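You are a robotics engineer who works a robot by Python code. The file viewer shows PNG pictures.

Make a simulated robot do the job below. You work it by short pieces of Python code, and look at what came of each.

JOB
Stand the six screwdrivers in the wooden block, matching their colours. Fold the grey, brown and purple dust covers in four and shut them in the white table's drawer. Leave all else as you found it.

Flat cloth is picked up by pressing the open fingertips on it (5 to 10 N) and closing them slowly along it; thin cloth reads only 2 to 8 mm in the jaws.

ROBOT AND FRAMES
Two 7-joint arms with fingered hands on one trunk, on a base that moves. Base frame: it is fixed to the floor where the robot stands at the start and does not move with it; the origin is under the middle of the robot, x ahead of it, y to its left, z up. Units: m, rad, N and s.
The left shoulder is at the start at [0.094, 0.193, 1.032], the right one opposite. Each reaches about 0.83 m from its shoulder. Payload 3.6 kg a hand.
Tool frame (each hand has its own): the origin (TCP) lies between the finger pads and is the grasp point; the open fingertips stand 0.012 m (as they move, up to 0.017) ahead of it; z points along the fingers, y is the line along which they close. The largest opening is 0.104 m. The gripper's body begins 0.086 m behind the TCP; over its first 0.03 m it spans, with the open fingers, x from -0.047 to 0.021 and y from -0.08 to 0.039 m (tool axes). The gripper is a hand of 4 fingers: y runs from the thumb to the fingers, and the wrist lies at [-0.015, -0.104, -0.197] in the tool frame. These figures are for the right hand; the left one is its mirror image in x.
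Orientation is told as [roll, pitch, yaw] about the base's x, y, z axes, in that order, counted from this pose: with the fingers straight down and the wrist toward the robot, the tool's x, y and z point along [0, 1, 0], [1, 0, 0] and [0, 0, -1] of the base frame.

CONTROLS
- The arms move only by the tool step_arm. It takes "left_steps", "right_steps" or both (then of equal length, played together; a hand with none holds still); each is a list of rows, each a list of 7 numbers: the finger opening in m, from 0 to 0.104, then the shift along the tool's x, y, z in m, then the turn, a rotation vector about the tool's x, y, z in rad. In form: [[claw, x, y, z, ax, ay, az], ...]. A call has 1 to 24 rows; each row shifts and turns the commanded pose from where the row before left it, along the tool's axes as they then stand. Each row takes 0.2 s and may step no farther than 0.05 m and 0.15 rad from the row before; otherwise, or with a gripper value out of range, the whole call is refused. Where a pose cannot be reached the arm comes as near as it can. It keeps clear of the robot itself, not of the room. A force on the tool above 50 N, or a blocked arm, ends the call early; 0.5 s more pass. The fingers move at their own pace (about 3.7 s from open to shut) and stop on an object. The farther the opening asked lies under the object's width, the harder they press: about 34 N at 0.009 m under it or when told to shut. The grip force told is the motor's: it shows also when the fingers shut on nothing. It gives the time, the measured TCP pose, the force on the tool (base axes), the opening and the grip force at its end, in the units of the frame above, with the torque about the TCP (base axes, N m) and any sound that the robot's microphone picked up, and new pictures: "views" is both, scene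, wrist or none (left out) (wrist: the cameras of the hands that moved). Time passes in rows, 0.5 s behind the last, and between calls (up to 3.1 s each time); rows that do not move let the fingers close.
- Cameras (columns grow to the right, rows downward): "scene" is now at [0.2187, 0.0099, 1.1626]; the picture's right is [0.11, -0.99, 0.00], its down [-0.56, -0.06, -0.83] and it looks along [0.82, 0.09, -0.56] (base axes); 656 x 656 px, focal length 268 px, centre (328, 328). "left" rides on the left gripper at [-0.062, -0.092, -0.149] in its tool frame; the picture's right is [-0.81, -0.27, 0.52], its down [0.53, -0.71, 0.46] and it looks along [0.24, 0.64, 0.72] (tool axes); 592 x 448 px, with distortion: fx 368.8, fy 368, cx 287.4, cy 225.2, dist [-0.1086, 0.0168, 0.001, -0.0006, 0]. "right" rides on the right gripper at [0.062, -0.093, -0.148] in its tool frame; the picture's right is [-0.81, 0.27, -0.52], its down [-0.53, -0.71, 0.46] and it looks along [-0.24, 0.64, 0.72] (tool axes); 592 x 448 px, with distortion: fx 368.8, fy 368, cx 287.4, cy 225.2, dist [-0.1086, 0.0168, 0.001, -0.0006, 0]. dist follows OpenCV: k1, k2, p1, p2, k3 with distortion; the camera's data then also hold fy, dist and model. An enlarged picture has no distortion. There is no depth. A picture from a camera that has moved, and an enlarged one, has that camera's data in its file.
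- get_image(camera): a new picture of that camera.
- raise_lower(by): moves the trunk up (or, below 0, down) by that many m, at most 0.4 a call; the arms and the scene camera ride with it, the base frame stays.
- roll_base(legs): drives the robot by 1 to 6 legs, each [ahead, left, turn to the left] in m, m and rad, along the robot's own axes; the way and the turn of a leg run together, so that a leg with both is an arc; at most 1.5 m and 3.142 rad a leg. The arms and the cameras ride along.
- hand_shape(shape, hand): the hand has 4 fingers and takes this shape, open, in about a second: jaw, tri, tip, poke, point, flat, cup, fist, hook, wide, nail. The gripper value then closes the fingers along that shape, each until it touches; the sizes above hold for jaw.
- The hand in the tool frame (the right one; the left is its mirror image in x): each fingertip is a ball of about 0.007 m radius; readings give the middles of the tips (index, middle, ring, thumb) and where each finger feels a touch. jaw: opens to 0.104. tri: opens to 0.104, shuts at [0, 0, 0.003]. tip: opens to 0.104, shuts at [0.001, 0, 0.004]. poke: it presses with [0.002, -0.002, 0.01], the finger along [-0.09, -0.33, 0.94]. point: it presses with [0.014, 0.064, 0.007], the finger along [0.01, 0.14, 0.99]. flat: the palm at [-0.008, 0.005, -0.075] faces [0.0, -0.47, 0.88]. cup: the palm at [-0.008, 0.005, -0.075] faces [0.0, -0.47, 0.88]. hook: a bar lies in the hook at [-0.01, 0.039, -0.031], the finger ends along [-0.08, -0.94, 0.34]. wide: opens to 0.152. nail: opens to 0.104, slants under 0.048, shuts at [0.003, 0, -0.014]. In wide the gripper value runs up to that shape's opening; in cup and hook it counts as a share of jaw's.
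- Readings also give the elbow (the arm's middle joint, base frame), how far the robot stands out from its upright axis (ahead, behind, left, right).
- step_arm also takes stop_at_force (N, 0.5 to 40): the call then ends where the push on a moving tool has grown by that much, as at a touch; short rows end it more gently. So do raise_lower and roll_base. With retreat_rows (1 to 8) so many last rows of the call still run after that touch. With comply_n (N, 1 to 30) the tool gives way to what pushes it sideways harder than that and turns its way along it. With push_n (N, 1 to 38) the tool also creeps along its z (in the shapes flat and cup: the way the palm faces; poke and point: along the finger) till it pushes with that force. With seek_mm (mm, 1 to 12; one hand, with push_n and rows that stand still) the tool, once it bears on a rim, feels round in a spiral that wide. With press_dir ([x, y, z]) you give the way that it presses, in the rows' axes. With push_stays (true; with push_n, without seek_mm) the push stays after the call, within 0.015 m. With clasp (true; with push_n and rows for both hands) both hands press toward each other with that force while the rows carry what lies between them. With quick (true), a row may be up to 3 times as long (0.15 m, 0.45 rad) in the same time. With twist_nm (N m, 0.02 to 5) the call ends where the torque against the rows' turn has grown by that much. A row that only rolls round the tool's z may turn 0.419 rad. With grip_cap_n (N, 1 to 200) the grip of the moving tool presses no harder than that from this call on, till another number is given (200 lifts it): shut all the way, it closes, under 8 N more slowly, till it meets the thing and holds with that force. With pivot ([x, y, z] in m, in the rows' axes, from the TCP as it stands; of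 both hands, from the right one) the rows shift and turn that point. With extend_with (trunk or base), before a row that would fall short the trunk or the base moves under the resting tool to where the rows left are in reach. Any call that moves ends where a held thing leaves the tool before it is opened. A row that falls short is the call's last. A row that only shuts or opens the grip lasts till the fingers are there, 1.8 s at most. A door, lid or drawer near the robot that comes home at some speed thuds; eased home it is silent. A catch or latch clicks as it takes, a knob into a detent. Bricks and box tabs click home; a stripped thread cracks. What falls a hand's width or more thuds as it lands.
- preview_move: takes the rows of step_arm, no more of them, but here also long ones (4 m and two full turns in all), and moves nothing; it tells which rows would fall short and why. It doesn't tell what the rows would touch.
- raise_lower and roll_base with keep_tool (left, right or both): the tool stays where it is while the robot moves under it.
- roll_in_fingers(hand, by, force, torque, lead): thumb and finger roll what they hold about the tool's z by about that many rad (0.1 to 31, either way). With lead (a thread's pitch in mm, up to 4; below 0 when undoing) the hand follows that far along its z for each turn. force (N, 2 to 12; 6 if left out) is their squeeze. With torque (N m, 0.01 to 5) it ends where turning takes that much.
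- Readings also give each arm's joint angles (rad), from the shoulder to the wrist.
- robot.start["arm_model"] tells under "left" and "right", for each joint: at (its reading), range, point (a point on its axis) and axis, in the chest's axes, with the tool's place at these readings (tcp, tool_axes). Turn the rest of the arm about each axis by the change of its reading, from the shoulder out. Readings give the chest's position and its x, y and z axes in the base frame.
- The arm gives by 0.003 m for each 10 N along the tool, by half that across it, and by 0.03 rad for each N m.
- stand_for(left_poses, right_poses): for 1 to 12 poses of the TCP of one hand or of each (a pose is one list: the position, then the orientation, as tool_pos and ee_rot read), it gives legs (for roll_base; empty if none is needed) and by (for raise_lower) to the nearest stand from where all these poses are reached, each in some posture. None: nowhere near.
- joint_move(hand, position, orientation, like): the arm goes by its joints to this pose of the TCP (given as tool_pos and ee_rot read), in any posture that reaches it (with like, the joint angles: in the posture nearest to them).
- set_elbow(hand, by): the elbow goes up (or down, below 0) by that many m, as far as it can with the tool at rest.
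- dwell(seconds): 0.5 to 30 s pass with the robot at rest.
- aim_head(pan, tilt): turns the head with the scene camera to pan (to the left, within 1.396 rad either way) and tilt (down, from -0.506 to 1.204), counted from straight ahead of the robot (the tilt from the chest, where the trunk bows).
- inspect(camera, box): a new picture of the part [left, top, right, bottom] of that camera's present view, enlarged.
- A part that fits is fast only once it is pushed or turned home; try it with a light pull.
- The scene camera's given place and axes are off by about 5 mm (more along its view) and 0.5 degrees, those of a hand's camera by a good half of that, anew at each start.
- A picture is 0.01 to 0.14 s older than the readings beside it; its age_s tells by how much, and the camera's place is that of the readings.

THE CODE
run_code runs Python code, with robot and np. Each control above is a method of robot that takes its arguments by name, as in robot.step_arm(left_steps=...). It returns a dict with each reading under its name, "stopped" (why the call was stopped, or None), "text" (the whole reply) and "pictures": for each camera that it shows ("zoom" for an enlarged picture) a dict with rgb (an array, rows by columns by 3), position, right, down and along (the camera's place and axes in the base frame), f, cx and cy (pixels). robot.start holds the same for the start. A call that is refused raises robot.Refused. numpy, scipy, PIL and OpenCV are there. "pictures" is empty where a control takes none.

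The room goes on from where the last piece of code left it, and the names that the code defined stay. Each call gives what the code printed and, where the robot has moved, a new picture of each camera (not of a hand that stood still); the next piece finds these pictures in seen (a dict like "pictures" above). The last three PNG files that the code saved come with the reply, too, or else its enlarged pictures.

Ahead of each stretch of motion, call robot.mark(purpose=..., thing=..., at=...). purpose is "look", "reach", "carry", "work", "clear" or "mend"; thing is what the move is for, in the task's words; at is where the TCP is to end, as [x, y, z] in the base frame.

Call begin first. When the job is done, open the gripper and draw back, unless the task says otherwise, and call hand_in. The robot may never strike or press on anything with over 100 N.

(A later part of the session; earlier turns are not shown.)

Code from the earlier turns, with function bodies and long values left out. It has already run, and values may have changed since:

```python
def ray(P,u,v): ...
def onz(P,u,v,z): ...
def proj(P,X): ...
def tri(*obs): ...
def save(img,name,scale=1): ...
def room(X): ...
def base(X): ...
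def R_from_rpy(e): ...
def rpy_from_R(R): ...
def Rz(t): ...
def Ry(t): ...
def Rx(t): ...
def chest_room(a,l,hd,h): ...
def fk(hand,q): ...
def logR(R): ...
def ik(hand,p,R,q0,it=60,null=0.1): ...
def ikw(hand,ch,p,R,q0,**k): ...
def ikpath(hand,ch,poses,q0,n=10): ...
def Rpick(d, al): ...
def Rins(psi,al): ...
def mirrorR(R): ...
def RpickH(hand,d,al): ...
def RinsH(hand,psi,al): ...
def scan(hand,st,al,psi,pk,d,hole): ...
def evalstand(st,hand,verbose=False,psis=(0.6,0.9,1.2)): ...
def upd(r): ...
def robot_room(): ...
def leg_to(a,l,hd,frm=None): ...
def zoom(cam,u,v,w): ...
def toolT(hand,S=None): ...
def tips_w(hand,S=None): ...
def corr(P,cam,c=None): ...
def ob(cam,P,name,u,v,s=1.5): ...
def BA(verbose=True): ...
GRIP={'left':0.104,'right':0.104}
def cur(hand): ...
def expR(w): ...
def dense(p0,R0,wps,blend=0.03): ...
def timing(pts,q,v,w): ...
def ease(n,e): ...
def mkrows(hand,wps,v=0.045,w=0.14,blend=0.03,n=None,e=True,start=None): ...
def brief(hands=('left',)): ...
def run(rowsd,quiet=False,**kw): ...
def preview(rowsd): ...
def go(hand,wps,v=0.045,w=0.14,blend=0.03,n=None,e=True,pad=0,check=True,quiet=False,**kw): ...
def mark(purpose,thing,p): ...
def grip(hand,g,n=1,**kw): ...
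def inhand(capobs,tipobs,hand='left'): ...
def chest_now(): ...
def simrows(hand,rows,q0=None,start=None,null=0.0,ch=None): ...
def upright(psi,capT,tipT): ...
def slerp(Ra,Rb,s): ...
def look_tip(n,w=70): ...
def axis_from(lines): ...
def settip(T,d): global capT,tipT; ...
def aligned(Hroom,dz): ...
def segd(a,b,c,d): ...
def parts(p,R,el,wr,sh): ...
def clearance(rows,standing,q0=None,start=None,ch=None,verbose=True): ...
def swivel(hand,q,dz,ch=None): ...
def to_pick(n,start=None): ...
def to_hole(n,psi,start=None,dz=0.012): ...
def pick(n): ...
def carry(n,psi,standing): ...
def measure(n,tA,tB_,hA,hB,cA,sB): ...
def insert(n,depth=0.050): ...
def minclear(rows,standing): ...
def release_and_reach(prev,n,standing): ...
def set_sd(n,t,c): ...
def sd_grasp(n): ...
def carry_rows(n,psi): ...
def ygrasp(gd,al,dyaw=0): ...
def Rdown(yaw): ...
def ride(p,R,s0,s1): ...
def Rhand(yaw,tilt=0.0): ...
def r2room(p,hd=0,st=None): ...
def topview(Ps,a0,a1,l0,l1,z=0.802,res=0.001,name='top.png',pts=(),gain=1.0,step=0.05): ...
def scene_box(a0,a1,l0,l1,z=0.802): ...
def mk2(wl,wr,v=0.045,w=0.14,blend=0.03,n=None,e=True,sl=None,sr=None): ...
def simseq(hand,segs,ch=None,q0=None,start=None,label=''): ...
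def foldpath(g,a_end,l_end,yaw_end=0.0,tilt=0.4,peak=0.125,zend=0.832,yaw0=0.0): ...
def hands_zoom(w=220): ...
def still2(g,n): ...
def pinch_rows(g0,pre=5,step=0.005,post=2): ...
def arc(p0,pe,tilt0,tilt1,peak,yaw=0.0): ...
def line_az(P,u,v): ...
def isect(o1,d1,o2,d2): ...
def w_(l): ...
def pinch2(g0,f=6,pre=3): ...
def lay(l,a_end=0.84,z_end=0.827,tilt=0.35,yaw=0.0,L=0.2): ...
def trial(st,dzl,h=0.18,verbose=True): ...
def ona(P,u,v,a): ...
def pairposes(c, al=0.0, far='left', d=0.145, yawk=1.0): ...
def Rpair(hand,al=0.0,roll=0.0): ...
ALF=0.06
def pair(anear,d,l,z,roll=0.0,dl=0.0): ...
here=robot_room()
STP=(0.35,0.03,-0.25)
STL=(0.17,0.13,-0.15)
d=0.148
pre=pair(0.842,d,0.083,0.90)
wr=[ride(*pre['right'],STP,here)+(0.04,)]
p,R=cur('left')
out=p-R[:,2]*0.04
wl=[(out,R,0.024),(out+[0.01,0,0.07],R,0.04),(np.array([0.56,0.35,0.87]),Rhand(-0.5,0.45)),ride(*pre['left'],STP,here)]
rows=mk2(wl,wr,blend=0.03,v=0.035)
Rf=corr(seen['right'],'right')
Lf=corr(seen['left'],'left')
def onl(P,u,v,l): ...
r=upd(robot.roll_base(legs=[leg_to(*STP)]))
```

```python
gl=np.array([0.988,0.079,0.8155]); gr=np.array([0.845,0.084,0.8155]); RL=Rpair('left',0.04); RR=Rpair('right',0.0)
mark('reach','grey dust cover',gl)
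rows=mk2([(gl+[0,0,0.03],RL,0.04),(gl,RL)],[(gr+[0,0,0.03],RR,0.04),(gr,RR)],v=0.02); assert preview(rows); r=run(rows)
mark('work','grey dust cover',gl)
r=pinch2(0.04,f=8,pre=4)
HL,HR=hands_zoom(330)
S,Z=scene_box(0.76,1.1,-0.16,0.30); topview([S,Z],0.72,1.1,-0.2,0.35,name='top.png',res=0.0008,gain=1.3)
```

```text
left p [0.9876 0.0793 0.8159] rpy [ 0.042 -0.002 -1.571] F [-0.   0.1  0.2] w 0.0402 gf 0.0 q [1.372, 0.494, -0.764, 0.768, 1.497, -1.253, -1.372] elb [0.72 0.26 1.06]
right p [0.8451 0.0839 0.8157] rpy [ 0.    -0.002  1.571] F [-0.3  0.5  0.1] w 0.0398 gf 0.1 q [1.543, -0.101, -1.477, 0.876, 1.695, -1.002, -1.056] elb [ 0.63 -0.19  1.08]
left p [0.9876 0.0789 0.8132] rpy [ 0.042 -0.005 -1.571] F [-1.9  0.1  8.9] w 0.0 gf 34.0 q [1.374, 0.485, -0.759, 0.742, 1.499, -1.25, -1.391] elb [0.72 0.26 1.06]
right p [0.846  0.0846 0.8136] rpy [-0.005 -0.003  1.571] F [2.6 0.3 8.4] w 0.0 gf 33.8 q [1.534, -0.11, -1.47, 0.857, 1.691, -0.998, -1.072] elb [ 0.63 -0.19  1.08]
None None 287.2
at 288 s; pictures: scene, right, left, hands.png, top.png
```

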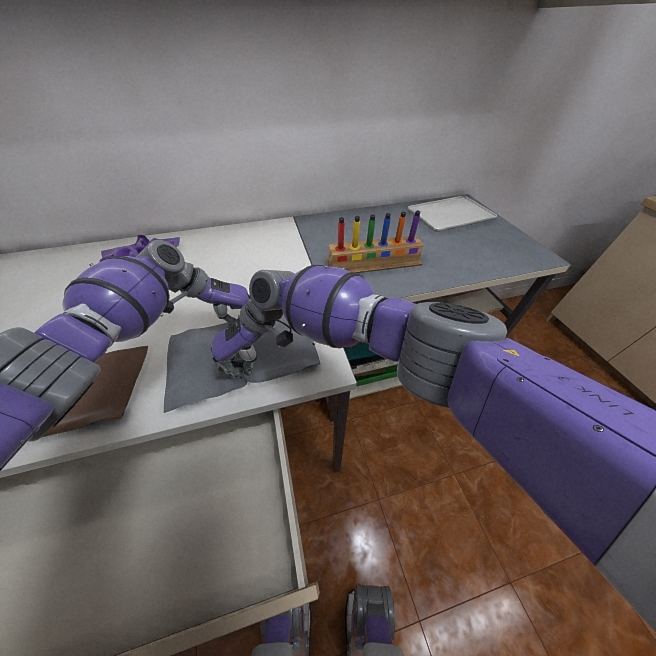

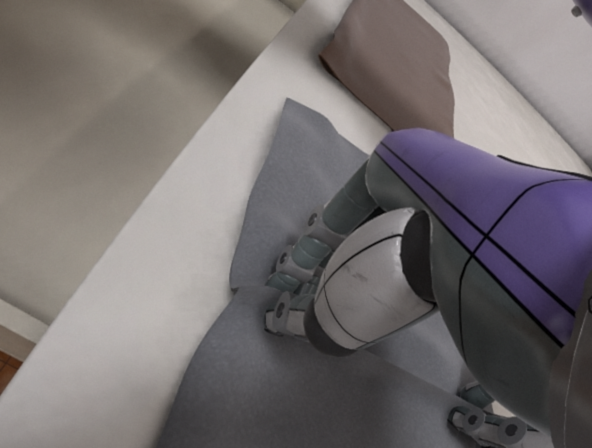

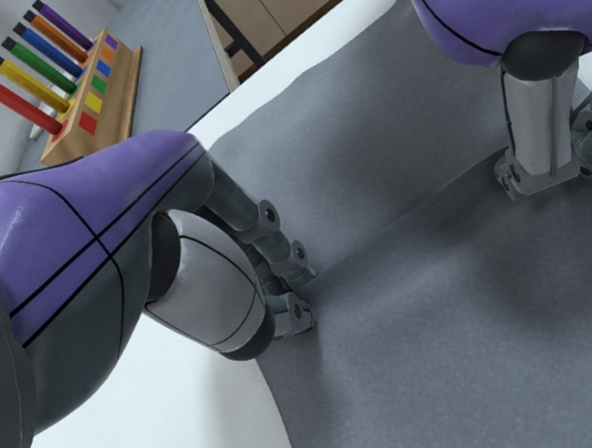

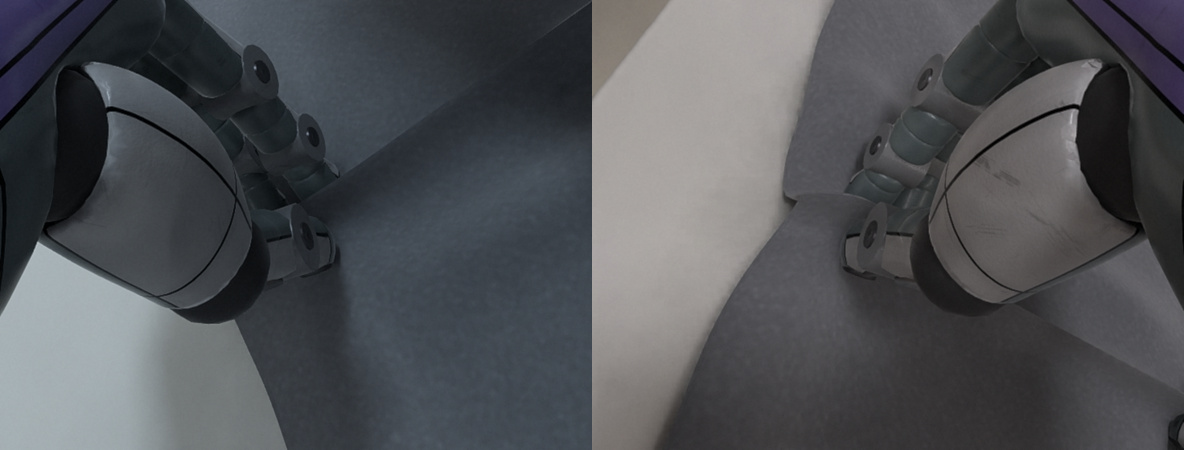

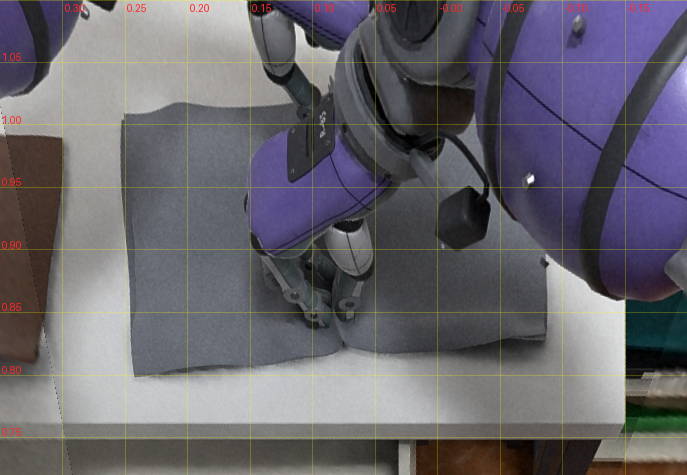

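```python
mark('carry','grey dust cover',[0.987,0.081,1.01])
rows=mk2([(np.array([0.9865,0.081,0.91]),RL)],[(np.array([0.846,0.082,0.91]),RR)],v=0.022); assert preview(rows); r=run(rows)
S,Z=scene_box(0.76,1.1,-0.16,0.30); save(Z['rgb'],'z.png')
```

```text
left p [0.9864 0.0817 0.9057] rpy [ 0.04   0.007 -1.571] F [-1.2  0.1  0. ] w 0.0 gf 33.8 q [1.435, 0.592, -0.738, 1.007, 1.484, -1.389, -1.159] elb [0.72 0.29 1.08]
right p [0.8456 0.0819 0.9063] rpy [ 0.    -0.002  1.573] F [ 0.7  0.4 -0.1] w 0.0 gf 34.2 q [1.702, -0.024, -1.464, 1.086, 1.738, -1.073, -0.869] elb [ 0.65 -0.22  1.12]
at 289 s; pictures: scene, right, left, z.png
```

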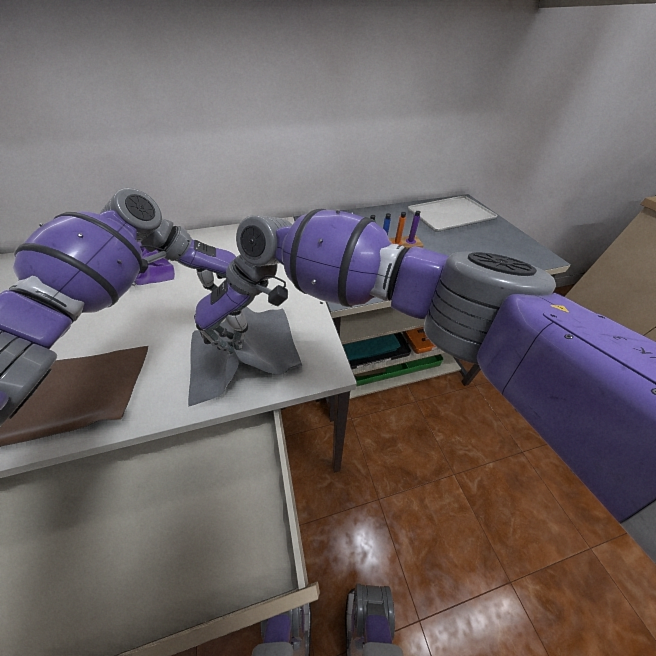

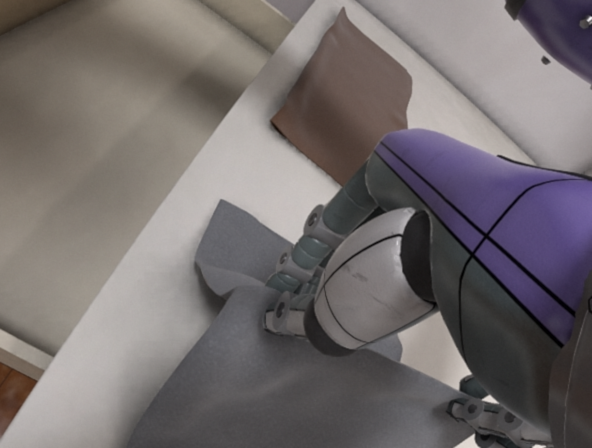

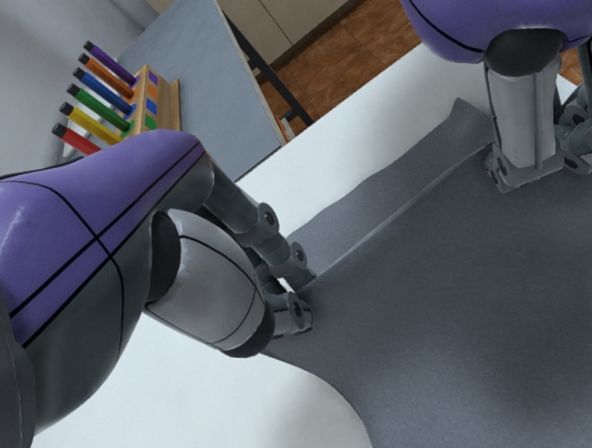

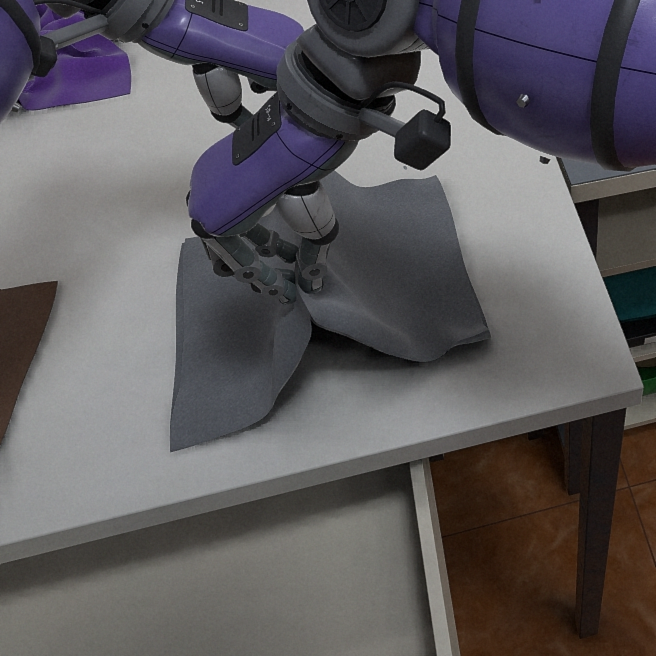

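```python
rows=mk2([(np.array([0.975,0.081,1.02]),RL)],[(np.array([0.835,0.082,1.02]),RR)],v=0.024); assert preview(rows); r=run(rows)
S,Z=scene_box(0.80,1.25,-0.16,0.30); save(Z['rgb'],'z.png')
```

```text
left p [0.9755 0.0812 1.0202] rpy [ 0.038 -0.002 -1.571] F [-0.9 -0.  -0.1] w 0.0 gf 34.3 q [1.592, 0.661, -0.728, 1.173, 1.546, -1.55, -0.956] elb [0.73 0.3  1.13]
right p [0.8348 0.0825 1.0193] rpy [0.003 0.007 1.571] F [ 0.8  0.5 -0.4] w 0.0 gf 34.4 q [1.895, 0.014, -1.386, 1.23, 1.806, -1.201, -0.688] elb [ 0.66 -0.23  1.18]
at 291 s; pictures: scene, right, left, z.png
```

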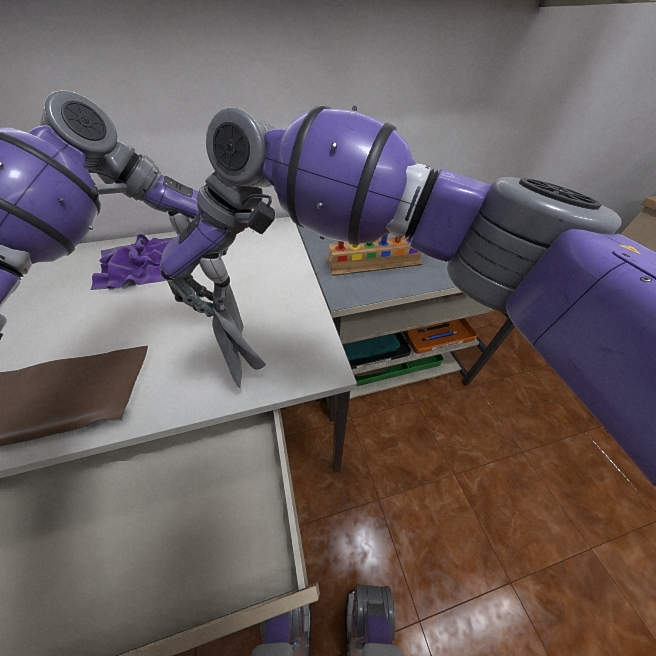

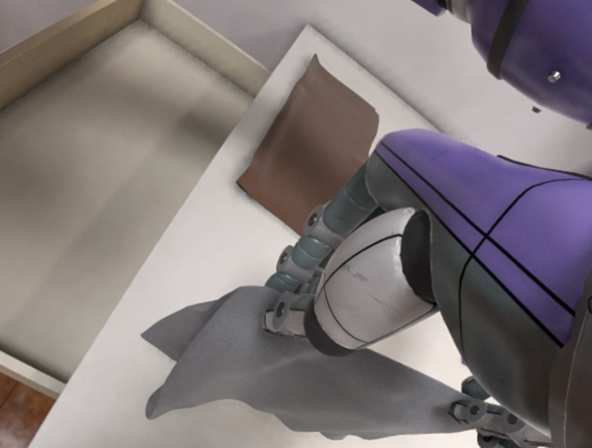

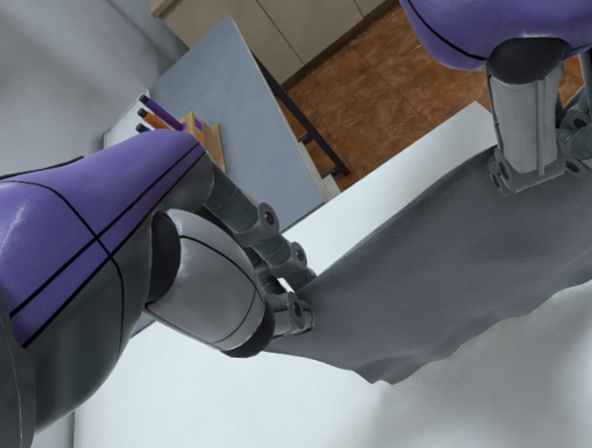

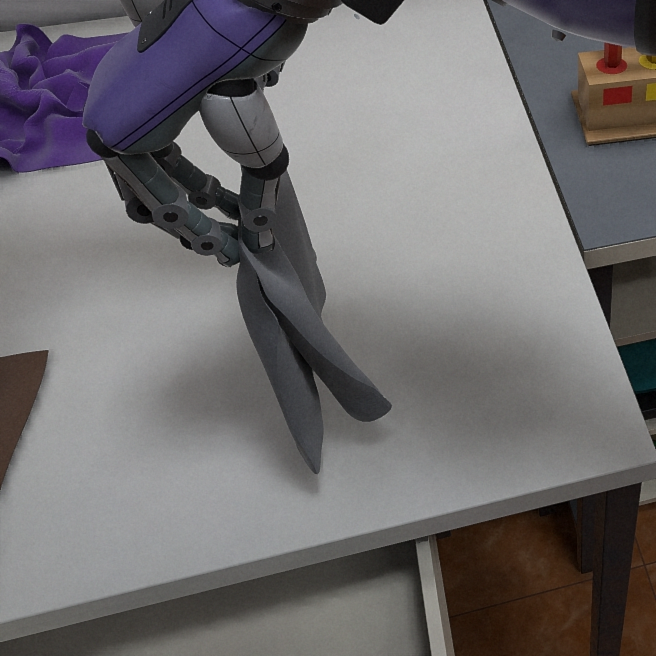

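```python
mark('carry','grey dust cover',[0.68,0.30,0.725])
r=upd(robot.roll_base(legs=[leg_to(*STL)])); print(r['stopped'],robot_room()); brief(['left','right'])
def pairw(an,d,l,z,roll=0.0): return (np.array([an+d,l,z]),Rx(roll)@RL),(np.array([an,l,z]),Rx(roll)@RR)
def pairpath(pts,an,d):
    W=[pairw(an,d,*p) for p in pts]; return [w[0] for w in W],[w[1] for w in W]
DG=0.1405
wl,wr=pairpath([(0.10,1.01),(0.09,0.935)],0.54,DG)
wl2,wr2=pairpath([(0.125,0.893,-0.03),(0.21,0.79,-0.12),(0.275,0.741,-0.22),(0.305,0.726,-0.25)],0.54,DG)
simseq('left',[wl,wl2]); simseq('right',[wr,wr2])
rows=mk2(wl,wr,v=0.025,blend=0.05); assert preview(rows); r=run(rows)
```

```text
None [ 0.1633  0.129  -0.147 ]
left p [0.7866 0.2606 1.0196] rpy [ 0.038 -0.002 -1.453] F [-0.9 -0.  -0.2] w 0.0 gf 33.7 q [1.592, 0.661, -0.728, 1.171, 1.546, -1.55, -0.956] elb [0.52 0.45 1.13]
right p [0.6467 0.2455 1.0191] rpy [0.003 0.007 1.688] F [ 0.8  0.3 -0.4] w 0.0 gf 34.0 q [1.895, 0.014, -1.386, 1.229, 1.806, -1.201, -0.689] elb [ 0.51 -0.09  1.18]
 left [0.68 0.09 0.94] [ 1.37  0.51 -0.89  1.61  1.35 -1.33 -0.6 ] m 0.47 e 0.000 elb [0.51 0.41 1.06] l[0.41 0.45] zmin 1.06 wr [0.69 0.19 1.13]
 left [0.68 0.3  0.73] [ 0.94  0.7  -0.64  0.98  1.86 -1.21 -1.76] m 0.71 e 0.000 elb [0.42 0.48 1.  ] l[0.42 0.48] zmin 1.00 wr [0.69 0.46 0.89]
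 right [0.54 0.09 0.94] [ 1.71  0.66 -1.48  2.01  1.6  -0.99 -0.47] m 0.48 e 0.000 elb [ 0.42 -0.27  1.14] l[-0.27 -0.12] zmin 1.14 wr [ 0.56 -0.01  1.13]
 right [0.54 0.3  0.73] [ 1.41 -0.25 -1.76  1.04  1.23 -0.9  -0.37] m 0.15 e 0.000 elb [0.45 0.   1.04] l[-0.26 0.00] zmin 1.04 wr [0.56 0.25 0.94]
left p [0.6796 0.0903 0.9343] rpy [ 0.038  0.    -1.571] F [-0.6  0.1  0.1] w 0.0 gf 33.8 q [1.37, 0.508, -0.885, 1.607, 1.346, -1.33, -0.604] elb [0.51 0.41 1.06]
right p [0.5393 0.0899 0.9345] rpy [0.002 0.002 1.573] F [0.6 0.4 0.1] w 0.0 gf 34.1 q [1.689, 0.66, -1.463, 2.005, 1.592, -1.009, -0.468] elb [ 0.42 -0.27  1.13]
at 296 s; pictures: scene, right, left
```

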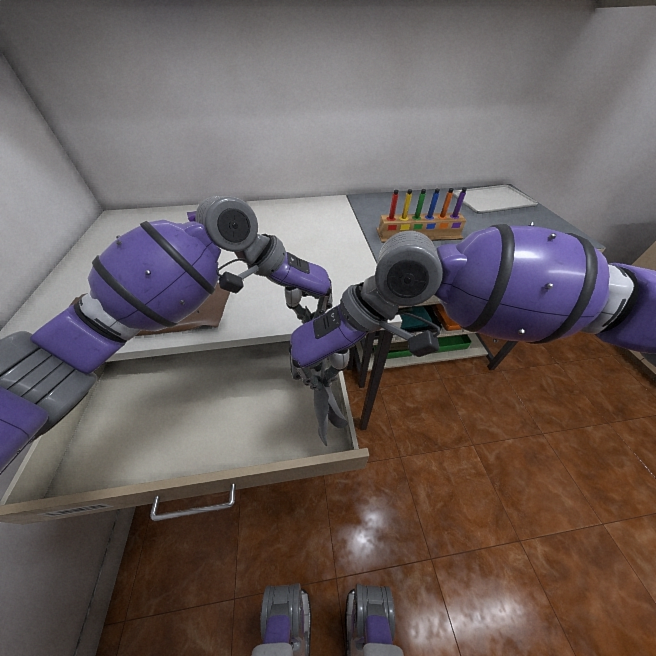

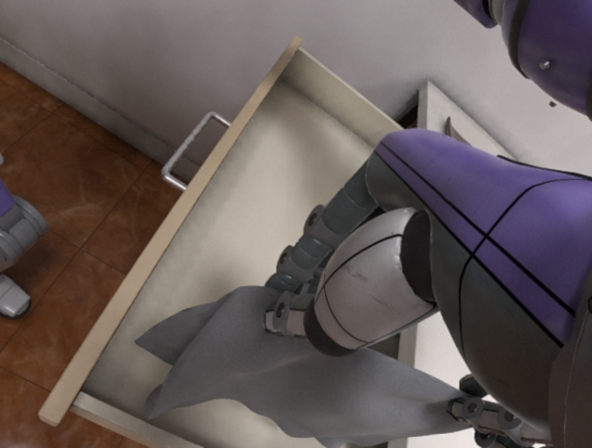

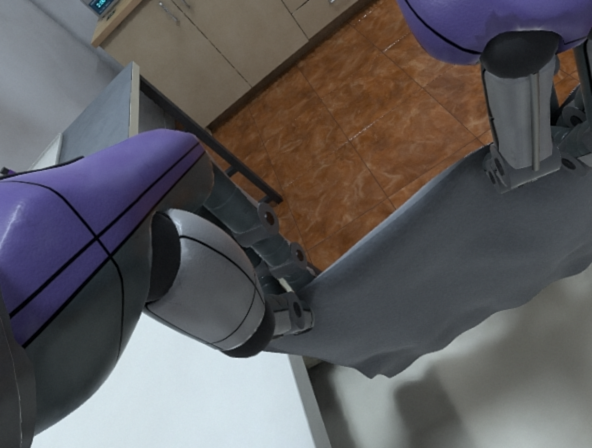

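```python
wl2,wr2=pairpath([(0.125,0.893,-0.03),(0.205,0.79,-0.12),(0.268,0.742,-0.22),(0.298,0.727,-0.25)],0.54,DG)
mark('work','grey dust cover',wl2[-1][0])
rows=mk2(wl2,wr2,v=0.022,blend=0.03); assert preview(rows); r=run(rows)
S,Z=scene_box(0.46,0.78,0.02,0.40,z=0.70); save(np.clip(Z['rgb']*1.3,0,255),'z.png')
```

```text
left p [0.6818 0.2974 0.7273] rpy [ 0.042 -0.246 -1.574] F [-1.9 -0.1  0.4] w 0.0 gf 34.2 q [0.934, 0.675, -0.611, 0.993, 1.813, -1.21, -1.733] elb [0.42 0.47 1.  ]
right p [0.5409 0.298  0.7284] rpy [-0.004  0.25   1.569] F [1.8 0.8 0.3] w 0.0 gf 34.3 q [1.34, -0.209, -1.639, 1.082, 1.108, -0.979, -0.396] elb [ 0.44 -0.01  1.02]
at 301 s; pictures: scene, right, left, z.png
```

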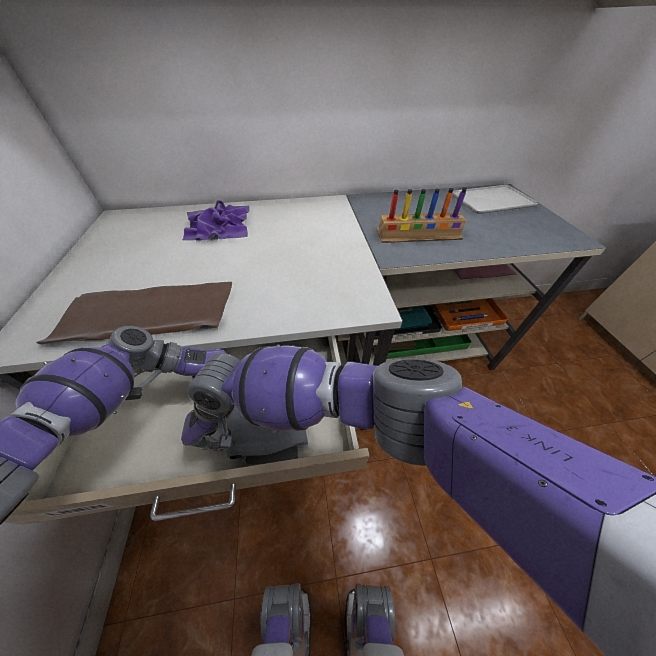

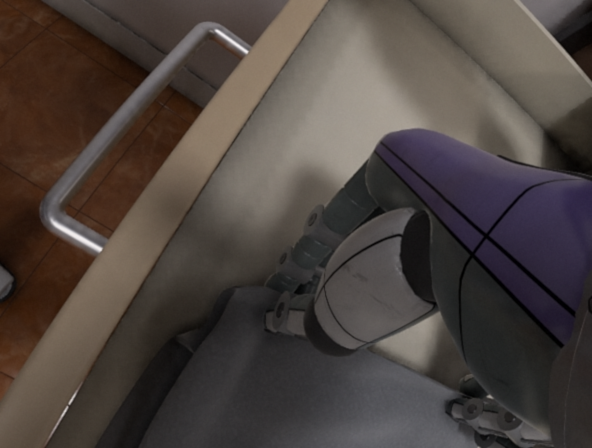

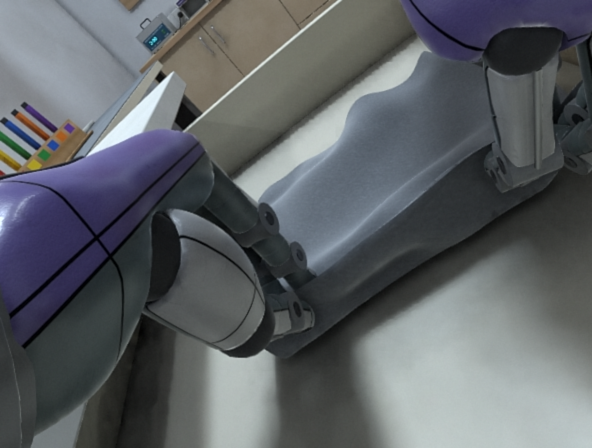

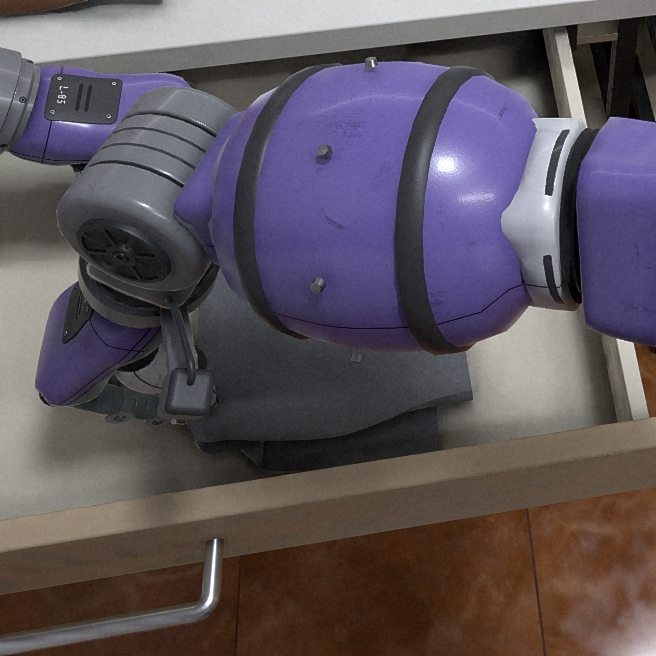

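```python
print(robot_room())
for h in ('left','right'):
    p_,R_=cur(h); print(h,np.round(p_,4)); print(np.round(R_,3))
```

```text
[ 0.1631  0.1291 -0.147 ]
left [0.6818 0.2974 0.7273]
[[ 0.999 -0.003  0.041]
 [ 0.007 -0.97  -0.243]
 [ 0.041  0.244 -0.969]]
right [0.5409 0.298  0.7284]
[[-1.     0.002  0.004]
 [ 0.001  0.969 -0.247]
 [-0.004 -0.247 -0.969]]
at 301 s; pictures: none, as the robot has not moved
```

```python
S=corr(robot.get_image(camera='scene')['pictures']['scene'],'scene')
save(S['rgb'],'s.png',1.5)
a=robot.get_image(camera='left')['pictures']['left']; b=robot.get_image(camera='right')['pictures']['right']
save(np.hstack([a['rgb'],b['rgb']]),'h.png')
brief(('left','right')); print(GRIP)
```

```text
left p [0.6818 0.2974 0.7273] rpy [ 0.042 -0.246 -1.574] F [-1.9 -0.1  0.4] w 0.0 gf 34.2 q [0.934, 0.675, -0.611, 0.993, 1.813, -1.21, -1.733] elb [0.42 0.47 1.  ]
right p [0.5409 0.298  0.7284] rpy [-0.004  0.25   1.569] F [1.8 0.8 0.3] w 0.0 gf 34.3 q [1.34, -0.209, -1.639, 1.082, 1.108, -0.979, -0.396] elb [ 0.44 -0.01  1.02]
{'left': 0.0, 'right': 0.0}
at 304 s; pictures: s.png, h.png
```

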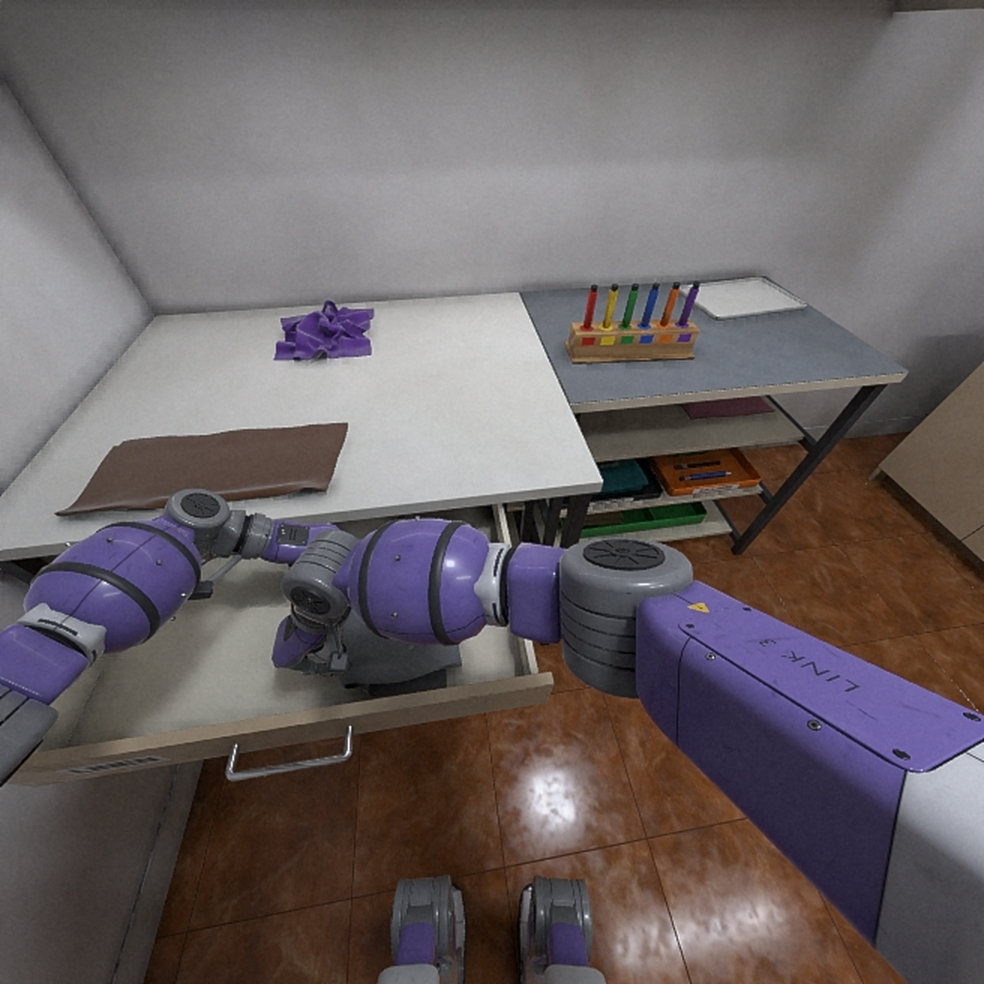

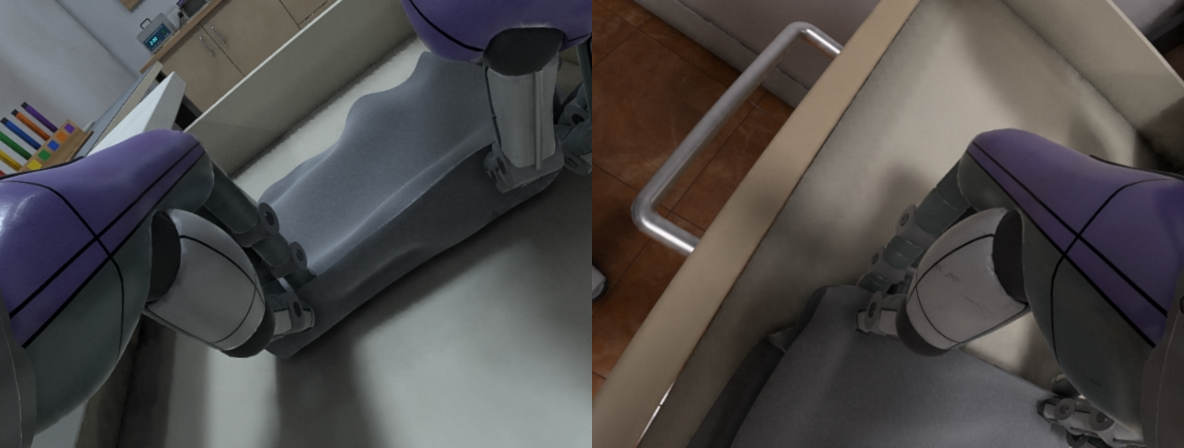

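```python
S,Z=scene_box(0.76,1.06,0.25,0.80)
topview([S,Z],0.74,1.08,0.24,0.82,z=0.806,res=0.0006,name='top.png',gain=1.3)
print(RL.round(3),RR.round(3),ALF)
s0=robot_room()
for s1 in [(0.35,0.40,-0.2),(0.35,0.36,-0.2),(0.35,0.38,-0.26),(0.35,0.42,-0.1)]:
    print('---',s1)
    for h,ap in (('left',0.966),('right',0.833)):
        p0,R0=cur(h); Rh=RL if h=='left' else RR
        up=(np.array([p0[0],0.33,0.90]),Rh)
        q,st=simseq(h,[[(p0-R0[:,2]*0.03,R0),up]],label='up')
        st=ride(st[0],st[1],s0,s1); print('   ride',st[0].round(3))
        q,st=simseq(h,[[(np.array([ap,0.52,0.86]),Rh),(np.array([ap,0.52,0.8155]),Rh)],[(np.array([ap,0.52,1.05]),Rh)]],ch=chest_room(*s1,0.18),q0=q,start=st,label='pick')
```

```text
[[ 0.999  0.     0.04 ]
 [ 0.    -1.     0.   ]
 [ 0.04   0.    -0.999]] [[-1.  0.  0.]
 [ 0.  1.  0.]
 [ 0.  0. -1.]] 0.06
--- (0.35, 0.4, -0.2)
up left [0.68 0.33 0.9 ] [ 1.1   0.99 -0.64  1.56  1.68 -1.35 -1.14] m 0.65 e 0.000 elb [0.42 0.54 1.08] l[0.49 0.54] zmin 1.01 wr [0.69 0.43 1.1 ]
   ride [0.879 0.573 0.9  ]
pick left [0.97 0.52 0.82] [ 1.29  0.6  -0.75  0.93  1.53 -1.3  -1.39] m 0.64 e 0.000 elb [0.69 0.69 1.05] l[0.69 0.78] zmin 1.05 wr [0.97 0.62 1.01]
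pick left [0.97 0.52 1.05] [ 1.63  0.71 -0.7   1.2   1.6  -1.65 -1.  ] m 0.36 e 0.000 elb [0.72 0.72 1.14] l[0.70 0.72] zmin 1.06 wr [0.97 0.62 1.25]
up right [0.54 0.33 0.9 ] [ 1.52 -0.09 -1.42  1.51  1.21 -1.08 -0.22] m 0.19 e 0.000 elb [ 0.47 -0.05  1.07] l[-0.05 -0.01] zmin 1.03 wr [0.56 0.23 1.1 ]
   ride [0.738 0.581 0.9  ]
pick right [0.83 0.52 0.82] [ 1.45 -0.13 -1.36  0.96  1.45 -1.01 -0.87] m 0.27 e 0.000 elb [0.64 0.21 1.06] l[0.20 0.21] zmin 1.06 wr [0.85 0.42 1.01]
pick right [0.83 0.52 1.05] [ 1.83 -0.09 -1.18  1.22  1.58 -1.32 -0.53] m 0.29 e 0.000 elb [0.68 0.19 1.17] l[0.19 0.21] zmin 1.07 wr [0.85 0.42 1.25]
--- (0.35, 0.36, -0.2)
up left [0.68 0.33 0.9 ] [ 1.1   0.99 -0.64  1.56  1.68 -1.35 -1.14] m 0.65 e 0.000 elb [0.42 0.54 1.08] l[0.49 0.54] zmin 1.01 wr [0.69 0.43 1.1 ]
   ride [0.879 0.533 0.9  ]
pick left [0.97 0.52 0.82] [ 1.29  0.65 -0.72  0.88  1.57 -1.33 -1.47] m 0.62 e 0.000 elb [0.69 0.66 1.06] l[0.66 0.74] zmin 1.06 wr [0.97 0.62 1.01]
pick left [0.97 0.52 1.05] [ 1.62  0.77 -0.68  1.16  1.63 -1.68 -1.08] m 0.32 e 0.000 elb [0.71 0.69 1.14] l[0.67 0.70] zmin 1.06 wr [0.97 0.62 1.25]
up right [0.54 0.33 0.9 ] [ 1.52 -0.09 -1.42  1.51  1.21 -1.08 -0.22] m 0.19 e 0.000 elb [ 0.47 -0.05  1.07] l[-0.05 -0.01] zmin 1.03 wr [0.56 0.23 1.1 ]
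   ride [0.738 0.541 0.9  ]
pick right [0.83 0.52 0.82] [ 1.46 -0.27 -1.36  0.79  1.45 -0.99 -0.9 ] m 0.13 e 0.000 elb [0.64 0.22 1.06] l[0.17 0.22] zmin 1.06 wr [0.85 0.42 1.01]
pick right [0.83 0.52 1.05] [ 1.84 -0.21 -1.18  1.1   1.56 -1.31 -0.54] m 0.16 e 0.000 elb [0.68 0.19 1.17] l[0.19 0.21] zmin 1.07 wr [0.85 0.42 1.25]
--- (0.35, 0.38, -0.26)
up left [0.68 0.33 0.9 ] [ 1.1   0.99 -0.64  1.56  1.68 -1.35 -1.14] m 0.65 e 0.000 elb [0.42 0.54 1.08] l[0.49 0.54] zmin 1.01 wr [0.69 0.43 1.1 ]
   ride [0.888 0.521 0.9  ]
pick left [0.97 0.52 0.82] [ 1.22  0.72 -0.7   0.99  1.58 -1.3  -1.4 ] m 0.65 e 0.000 elb [0.69 0.69 1.05] l[0.69 0.73] zmin 1.05 wr [0.97 0.62 1.01]
pick left [0.97 0.52 1.05] [ 1.57  0.84 -0.65  1.24  1.64 -1.66 -1.01] m 0.35 e 0.000 elb [0.72 0.71 1.14] l[0.69 0.71] zmin 1.06 wr [0.97 0.62 1.25]
up right [0.54 0.33 0.9 ] [ 1.52 -0.09 -1.42  1.51  1.21 -1.08 -0.22] m 0.19 e 0.000 elb [ 0.47 -0.05  1.07] l[-0.05 -0.01] zmin 1.03 wr [0.56 0.23 1.1 ]
   ride [0.748 0.537 0.9  ]
pick right [0.83 0.52 0.82] [ 1.46 -0.3  -1.36  0.77  1.47 -1.02 -0.95] m 0.10 e 0.000 elb [0.63 0.23 1.07] l[0.17 0.23] zmin 1.07 wr [0.85 0.42 1.01]
pick right [0.83 0.52 1.05] [ 1.84 -0.24 -1.18  1.08  1.58 -1.32 -0.58] m 0.13 e 0.000 elb [0.67 0.2  1.17] l[0.20 0.22] zmin 1.07 wr [0.85 0.42 1.25]
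--- (0.35, 0.42, -0.1)
up left [0.68 0.33 0.9 ] [ 1.1   0.99 -0.64  1.56  1.68 -1.35 -1.14] m 0.65 e 0.000 elb [0.42 0.54 1.08] l[0.49 0.54] zmin 1.01 wr [0.69 0.43 1.1 ]
   ride [0.859 0.645 0.9  ]
pick left [0.97 0.52 0.82] [ 1.39  0.4  -0.81  0.77  1.49 -1.3  -1.42] m 0.63 e 0.000 elb [0.69 0.68 1.06] l[0.68 0.83] zmin 1.06 wr [0.97 0.62 1.01]
pick left [0.97 0.52 1.05] [ 1.7   0.52 -0.76  1.08  1.55 -1.63 -1.02] m 0.37 e 0.000 elb [0.72 0.71 1.15] l[0.69 0.72] zmin 1.06 wr [0.97 0.62 1.25]
up right [0.54 0.33 0.9 ] [ 1.52 -0.09 -1.42  1.51  1.21 -1.08 -0.22] m 0.19 e 0.000 elb [ 0.47 -0.05  1.07] l[-0.05 -0.01] zmin 1.03 wr [0.56 0.23 1.1 ]
   ride [0.718 0.638 0.9  ]
pick right [0.83 0.52 0.82] [ 1.44  0.08 -1.34  1.16  1.43 -1.   -0.78] m 0.34 e 0.000 elb [0.66 0.2  1.05] l[0.19 0.24] zmin 1.05 wr [0.85 0.42 1.01]
pick right [0.83 0.52 1.05] [ 1.8   0.11 -1.17  1.39  1.59 -1.32 -0.46] m 0.50 e 0.000 elb [0.7  0.18 1.16] l[0.18 0.19] zmin 1.06 wr [0.85 0.42 1.25]
at 304 s; pictures: top.png
```

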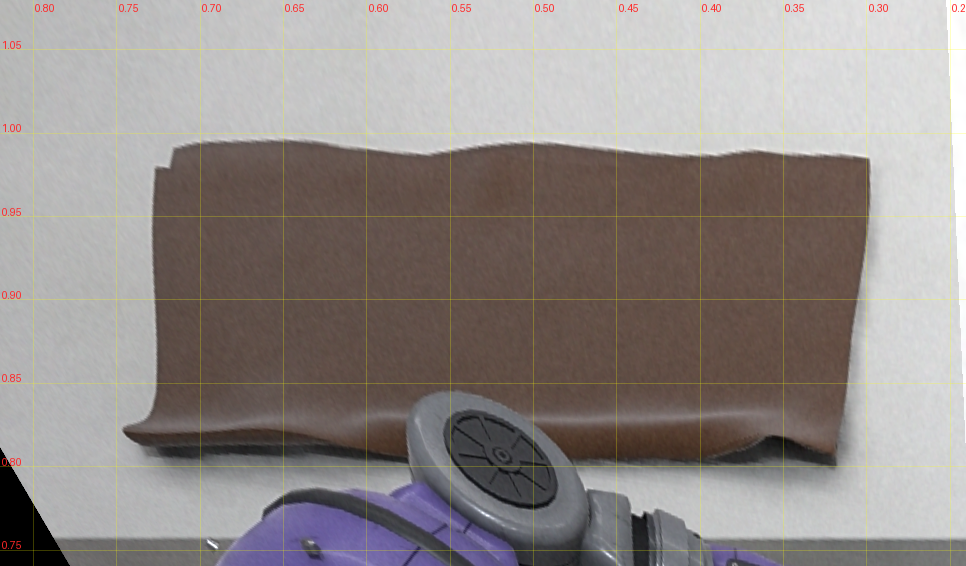

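```python
s0=robot_room()
PB={'left':np.array([0.966,0.513,0.8155]),'right':np.array([0.833,0.523,0.8155])}
def simall(s1,s2,pts,zup=0.875,lup=0.31):
    print('---',s1,s2)
    for h in ('left','right'):
        p0,R0=cur(h); Rh=RL if h=='left' else RR; P=PB[h]
        up=(np.array([p0[0],lup,zup]),Rh)
        q,st=simseq(h,[[(p0-R0[:,2]*0.03,R0),up]],label='up')
        e0=None
        st=ride(st[0],st[1],s0,s1); print('   ride',st[0].round(3))
        q,st=simseq(h,[[(P+[0,0,0.04],Rh),(P,Rh)],[(P+[0,0,0.235],Rh)]],ch=chest_room(*s1,0.18),q0=q,start=st,label='pick')
        st=ride(st[0],st[1],s1,s2); print('   ride',st[0].round(3))
        wl,wr=pairpath(pts,0.54,0.133); w=wl if h=='left' else wr
        q,st=simseq(h,[w[:2],w[2:]],ch=chest_room(*s2,0.18),q0=q,start=st,label='lay')
ptsR=[(0.585,1.03,0),(0.595,0.955,0),(0.56,0.905,0.03),(0.47,0.795,0.12),(0.40,0.742,0.22),(0.37,0.727,0.25)]
simall((0.35,0.39,-0.22),(0.17,0.40,-0.17),ptsR)
simall((0.35,0.39,-0.22),(0.17,0.36,-0.15),ptsR)
simall((0.35,0.39,-0.22),(0.17,0.43,-0.22),ptsR)
```

```text
--- (0.35, 0.39, -0.22) (0.17, 0.4, -0.17)
up left [0.68 0.31 0.88] [ 1.09  0.94 -0.67  1.55  1.64 -1.3  -1.13] m 0.70 e 0.000 elb [0.42 0.53 1.07] l[0.49 0.53] zmin 1.01 wr [0.69 0.41 1.07]
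   ride [0.881 0.533 0.875]
pick left [0.97 0.51 0.82] [ 1.27  0.64 -0.74  0.95  1.55 -1.29 -1.38] m 0.67 e 0.000 elb [0.69 0.68 1.05] l[0.68 0.74] zmin 1.05 wr [0.97 0.62 1.01]
pick left [0.97 0.51 1.05] [ 1.61  0.75 -0.69  1.22  1.61 -1.65 -0.99] m 0.36 e 0.000 elb [0.72 0.71 1.14] l[0.69 0.71] zmin 1.06 wr [0.97 0.62 1.25]
   ride [0.779 0.554 1.051]
lay left [0.67 0.6  0.96] [ 1.11  1.1  -0.57  1.71  1.75 -1.4  -1.02] m 0.37 e 0.000 elb [0.42 0.83 1.1 ] l[0.76 0.83] zmin 1.10 wr [0.68 0.7  1.15]
lay left [0.67 0.37 0.73] [ 1.15  0.36 -1.02  1.26  1.03 -1.15 -0.77] m 0.65 e 0.000 elb [0.48 0.63 0.99] l[0.63 0.82] zmin 0.99 wr [0.68 0.42 0.94]
up right [0.54 0.31 0.88] [ 1.48 -0.02 -1.45  1.54  1.2  -1.04 -0.25] m 0.20 e 0.000 elb [ 0.47 -0.07  1.06] l[-0.07 -0.01] zmin 1.03 wr [0.56 0.21 1.07]
   ride [0.74  0.543 0.875]
pick right [0.83 0.52 0.82] [ 1.46 -0.21 -1.38  0.88  1.47 -1.   -0.9 ] m 0.20 e 0.000 elb [0.64 0.22 1.06] l[0.18 0.22] zmin 1.06 wr [0.85 0.42 1.01]
pick right [0.83 0.52 1.05] [ 1.84 -0.16 -1.2   1.16  1.59 -1.31 -0.55] m 0.22 e 0.000 elb [0.68 0.2  1.17] l[0.19 0.21] zmin 1.07 wr [0.85 0.42 1.25]
   ride [0.646 0.557 1.051]
lay right [0.54 0.6  0.96] [ 1.66 -0.1  -1.42  1.58  1.31 -1.1  -0.13] m 0.27 e 0.000 elb [0.49 0.21 1.11] l[0.21 0.21] zmin 1.11 wr [0.56 0.49 1.15]
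lay right [0.54 0.37 0.73] [ 1.16  0.54 -1.42  1.5   1.77 -0.71 -1.26] m 0.36 e 0.000 elb [0.36 0.03 1.  ] l[0.03 0.19] zmin 1.00 wr [0.55 0.22 0.89]
--- (0.35, 0.39, -0.22) (0.17, 0.36, -0.15)
up left [0.68 0.31 0.88] [ 1.09  0.94 -0.67  1.55  1.64 -1.3  -1.13] m 0.70 e 0.000 elb [0.42 0.53 1.07] l[0.49 0.53] zmin 1.01 wr [0.69 0.41 1.07]
   ride [0.881 0.533 0.875]
pick left [0.97 0.51 0.82] [ 1.27  0.64 -0.74  0.95  1.55 -1.29 -1.38] m 0.67 e 0.000 elb [0.69 0.68 1.05] l[0.68 0.74] zmin 1.05 wr [0.97 0.62 1.01]
pick left [0.97 0.51 1.05] [ 1.61  0.75 -0.69  1.22  1.61 -1.65 -0.99] m 0.36 e 0.000 elb [0.72 0.71 1.14] l[0.69 0.71] zmin 1.06 wr [0.97 0.62 1.25]
   ride [0.776 0.526 1.05 ]
lay left [0.67 0.6  0.96] [ 1.1   1.13 -0.56  1.63  1.8  -1.43 -1.13] m 0.36 e 0.000 elb [0.41 0.8  1.11] l[0.72 0.80] zmin 1.11 wr [0.68 0.7  1.15]
lay left [0.67 0.37 0.73] [ 1.13  0.43 -1.    1.31  1.06 -1.16 -0.82] m 0.61 e 0.000 elb [0.47 0.62 0.99] l[0.62 0.79] zmin 0.99 wr [0.68 0.42 0.94]
up right [0.54 0.31 0.88] [ 1.48 -0.02 -1.45  1.54  1.2  -1.04 -0.25] m 0.20 e 0.000 elb [ 0.47 -0.07  1.06] l[-0.07 -0.01] zmin 1.03 wr [0.56 0.21 1.07]
   ride [0.74  0.543 0.875]
pick right [0.83 0.52 0.82] [ 1.46 -0.21 -1.38  0.88  1.47 -1.   -0.9 ] m 0.20 e 0.000 elb [0.64 0.22 1.06] l[0.18 0.22] zmin 1.06 wr [0.85 0.42 1.01]
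pick right [0.83 0.52 1.05] [ 1.84 -0.16 -1.2   1.16  1.59 -1.31 -0.55] m 0.22 e 0.000 elb [0.68 0.2  1.17] l[0.19 0.21] zmin 1.07 wr [0.85 0.42 1.25]
   ride [0.643 0.526 1.05 ]
lay right [0.54 0.6  0.96] [ 1.68 -0.21 -1.44  1.45  1.31 -1.08 -0.12] m 0.20 e 0.000 elb [0.5  0.21 1.12] l[0.19 0.21] zmin 1.12 wr [0.56 0.49 1.15]
lay right [0.54 0.37 0.73] [ 1.19  0.48 -1.48  1.5   1.71 -0.64 -1.16] m 0.25 e 0.000 elb [0.38 0.01 1.  ] l[0.01 0.19] zmin 1.00 wr [0.55 0.22 0.89]
--- (0.35, 0.39, -0.22) (0.17, 0.43, -0.22)
up left [0.68 0.31 0.88] [ 1.09  0.94 -0.67  1.55  1.64 -1.3  -1.13] m 0.70 e 0.000 elb [0.42 0.53 1.07] l[0.49 0.53] zmin 1.01 wr [0.69 0.41 1.07]
   ride [0.881 0.533 0.875]
pick left [0.97 0.51 0.82] [ 1.27  0.64 -0.74  0.95  1.55 -1.29 -1.38] m 0.67 e 0.000 elb [0.69 0.68 1.05] l[0.68 0.74] zmin 1.05 wr [0.97 0.62 1.01]
pick left [0.97 0.51 1.05] [ 1.61  0.75 -0.69  1.22  1.61 -1.65 -0.99] m 0.36 e 0.000 elb [0.72 0.71 1.14] l[0.69 0.71] zmin 1.06 wr [0.97 0.62 1.25]
   ride [0.786 0.553 1.05 ]
lay left [0.67 0.6  0.96] [ 1.07  1.13 -0.56  1.78  1.74 -1.34 -0.94] m 0.38 e 0.000 elb [0.44 0.85 1.11] l[0.77 0.85] zmin 1.11 wr [0.68 0.7  1.15]
lay left [0.67 0.37 0.73] [ 1.15  0.35 -1.03  1.25  1.   -1.14 -0.71] m 0.70 e 0.000 elb [0.5  0.64 0.99] l[0.64 0.84] zmin 0.99 wr [0.68 0.42 0.94]
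up right [0.54 0.31 0.88] [ 1.48 -0.02 -1.45  1.54  1.2  -1.04 -0.25] m 0.20 e 0.000 elb [ 0.47 -0.07  1.06] l[-0.07 -0.01] zmin 1.03 wr [0.56 0.21 1.07]
   ride [0.74  0.543 0.875]
pick right [0.83 0.52 0.82] [ 1.46 -0.21 -1.38  0.88  1.47 -1.   -0.9 ] m 0.20 e 0.000 elb [0.64 0.22 1.06] l[0.18 0.22] zmin 1.06 wr [0.85 0.42 1.01]
pick right [0.83 0.52 1.05] [ 1.84 -0.16 -1.2   1.16  1.59 -1.31 -0.55] m 0.22 e 0.000 elb [0.68 0.2  1.17] l[0.19 0.21] zmin 1.07 wr [0.85 0.42 1.25]
   ride [0.653 0.563 1.05 ]
lay right [0.54 0.6  0.96] [ 1.65 -0.07 -1.42  1.63  1.33 -1.12 -0.17] m 0.28 e 0.000 elb [0.48 0.21 1.11] l[0.21 0.23] zmin 1.11 wr [0.56 0.49 1.15]
lay right [0.54 0.37 0.73] [ 1.15  0.54 -1.38  1.46  1.8  -0.79 -1.35] m 0.39 e 0.000 elb [0.34 0.05 1.  ] l[0.05 0.20] zmin 1.00 wr [0.55 0.22 0.89]
at 304 s; pictures: none, as the robot has not moved
```

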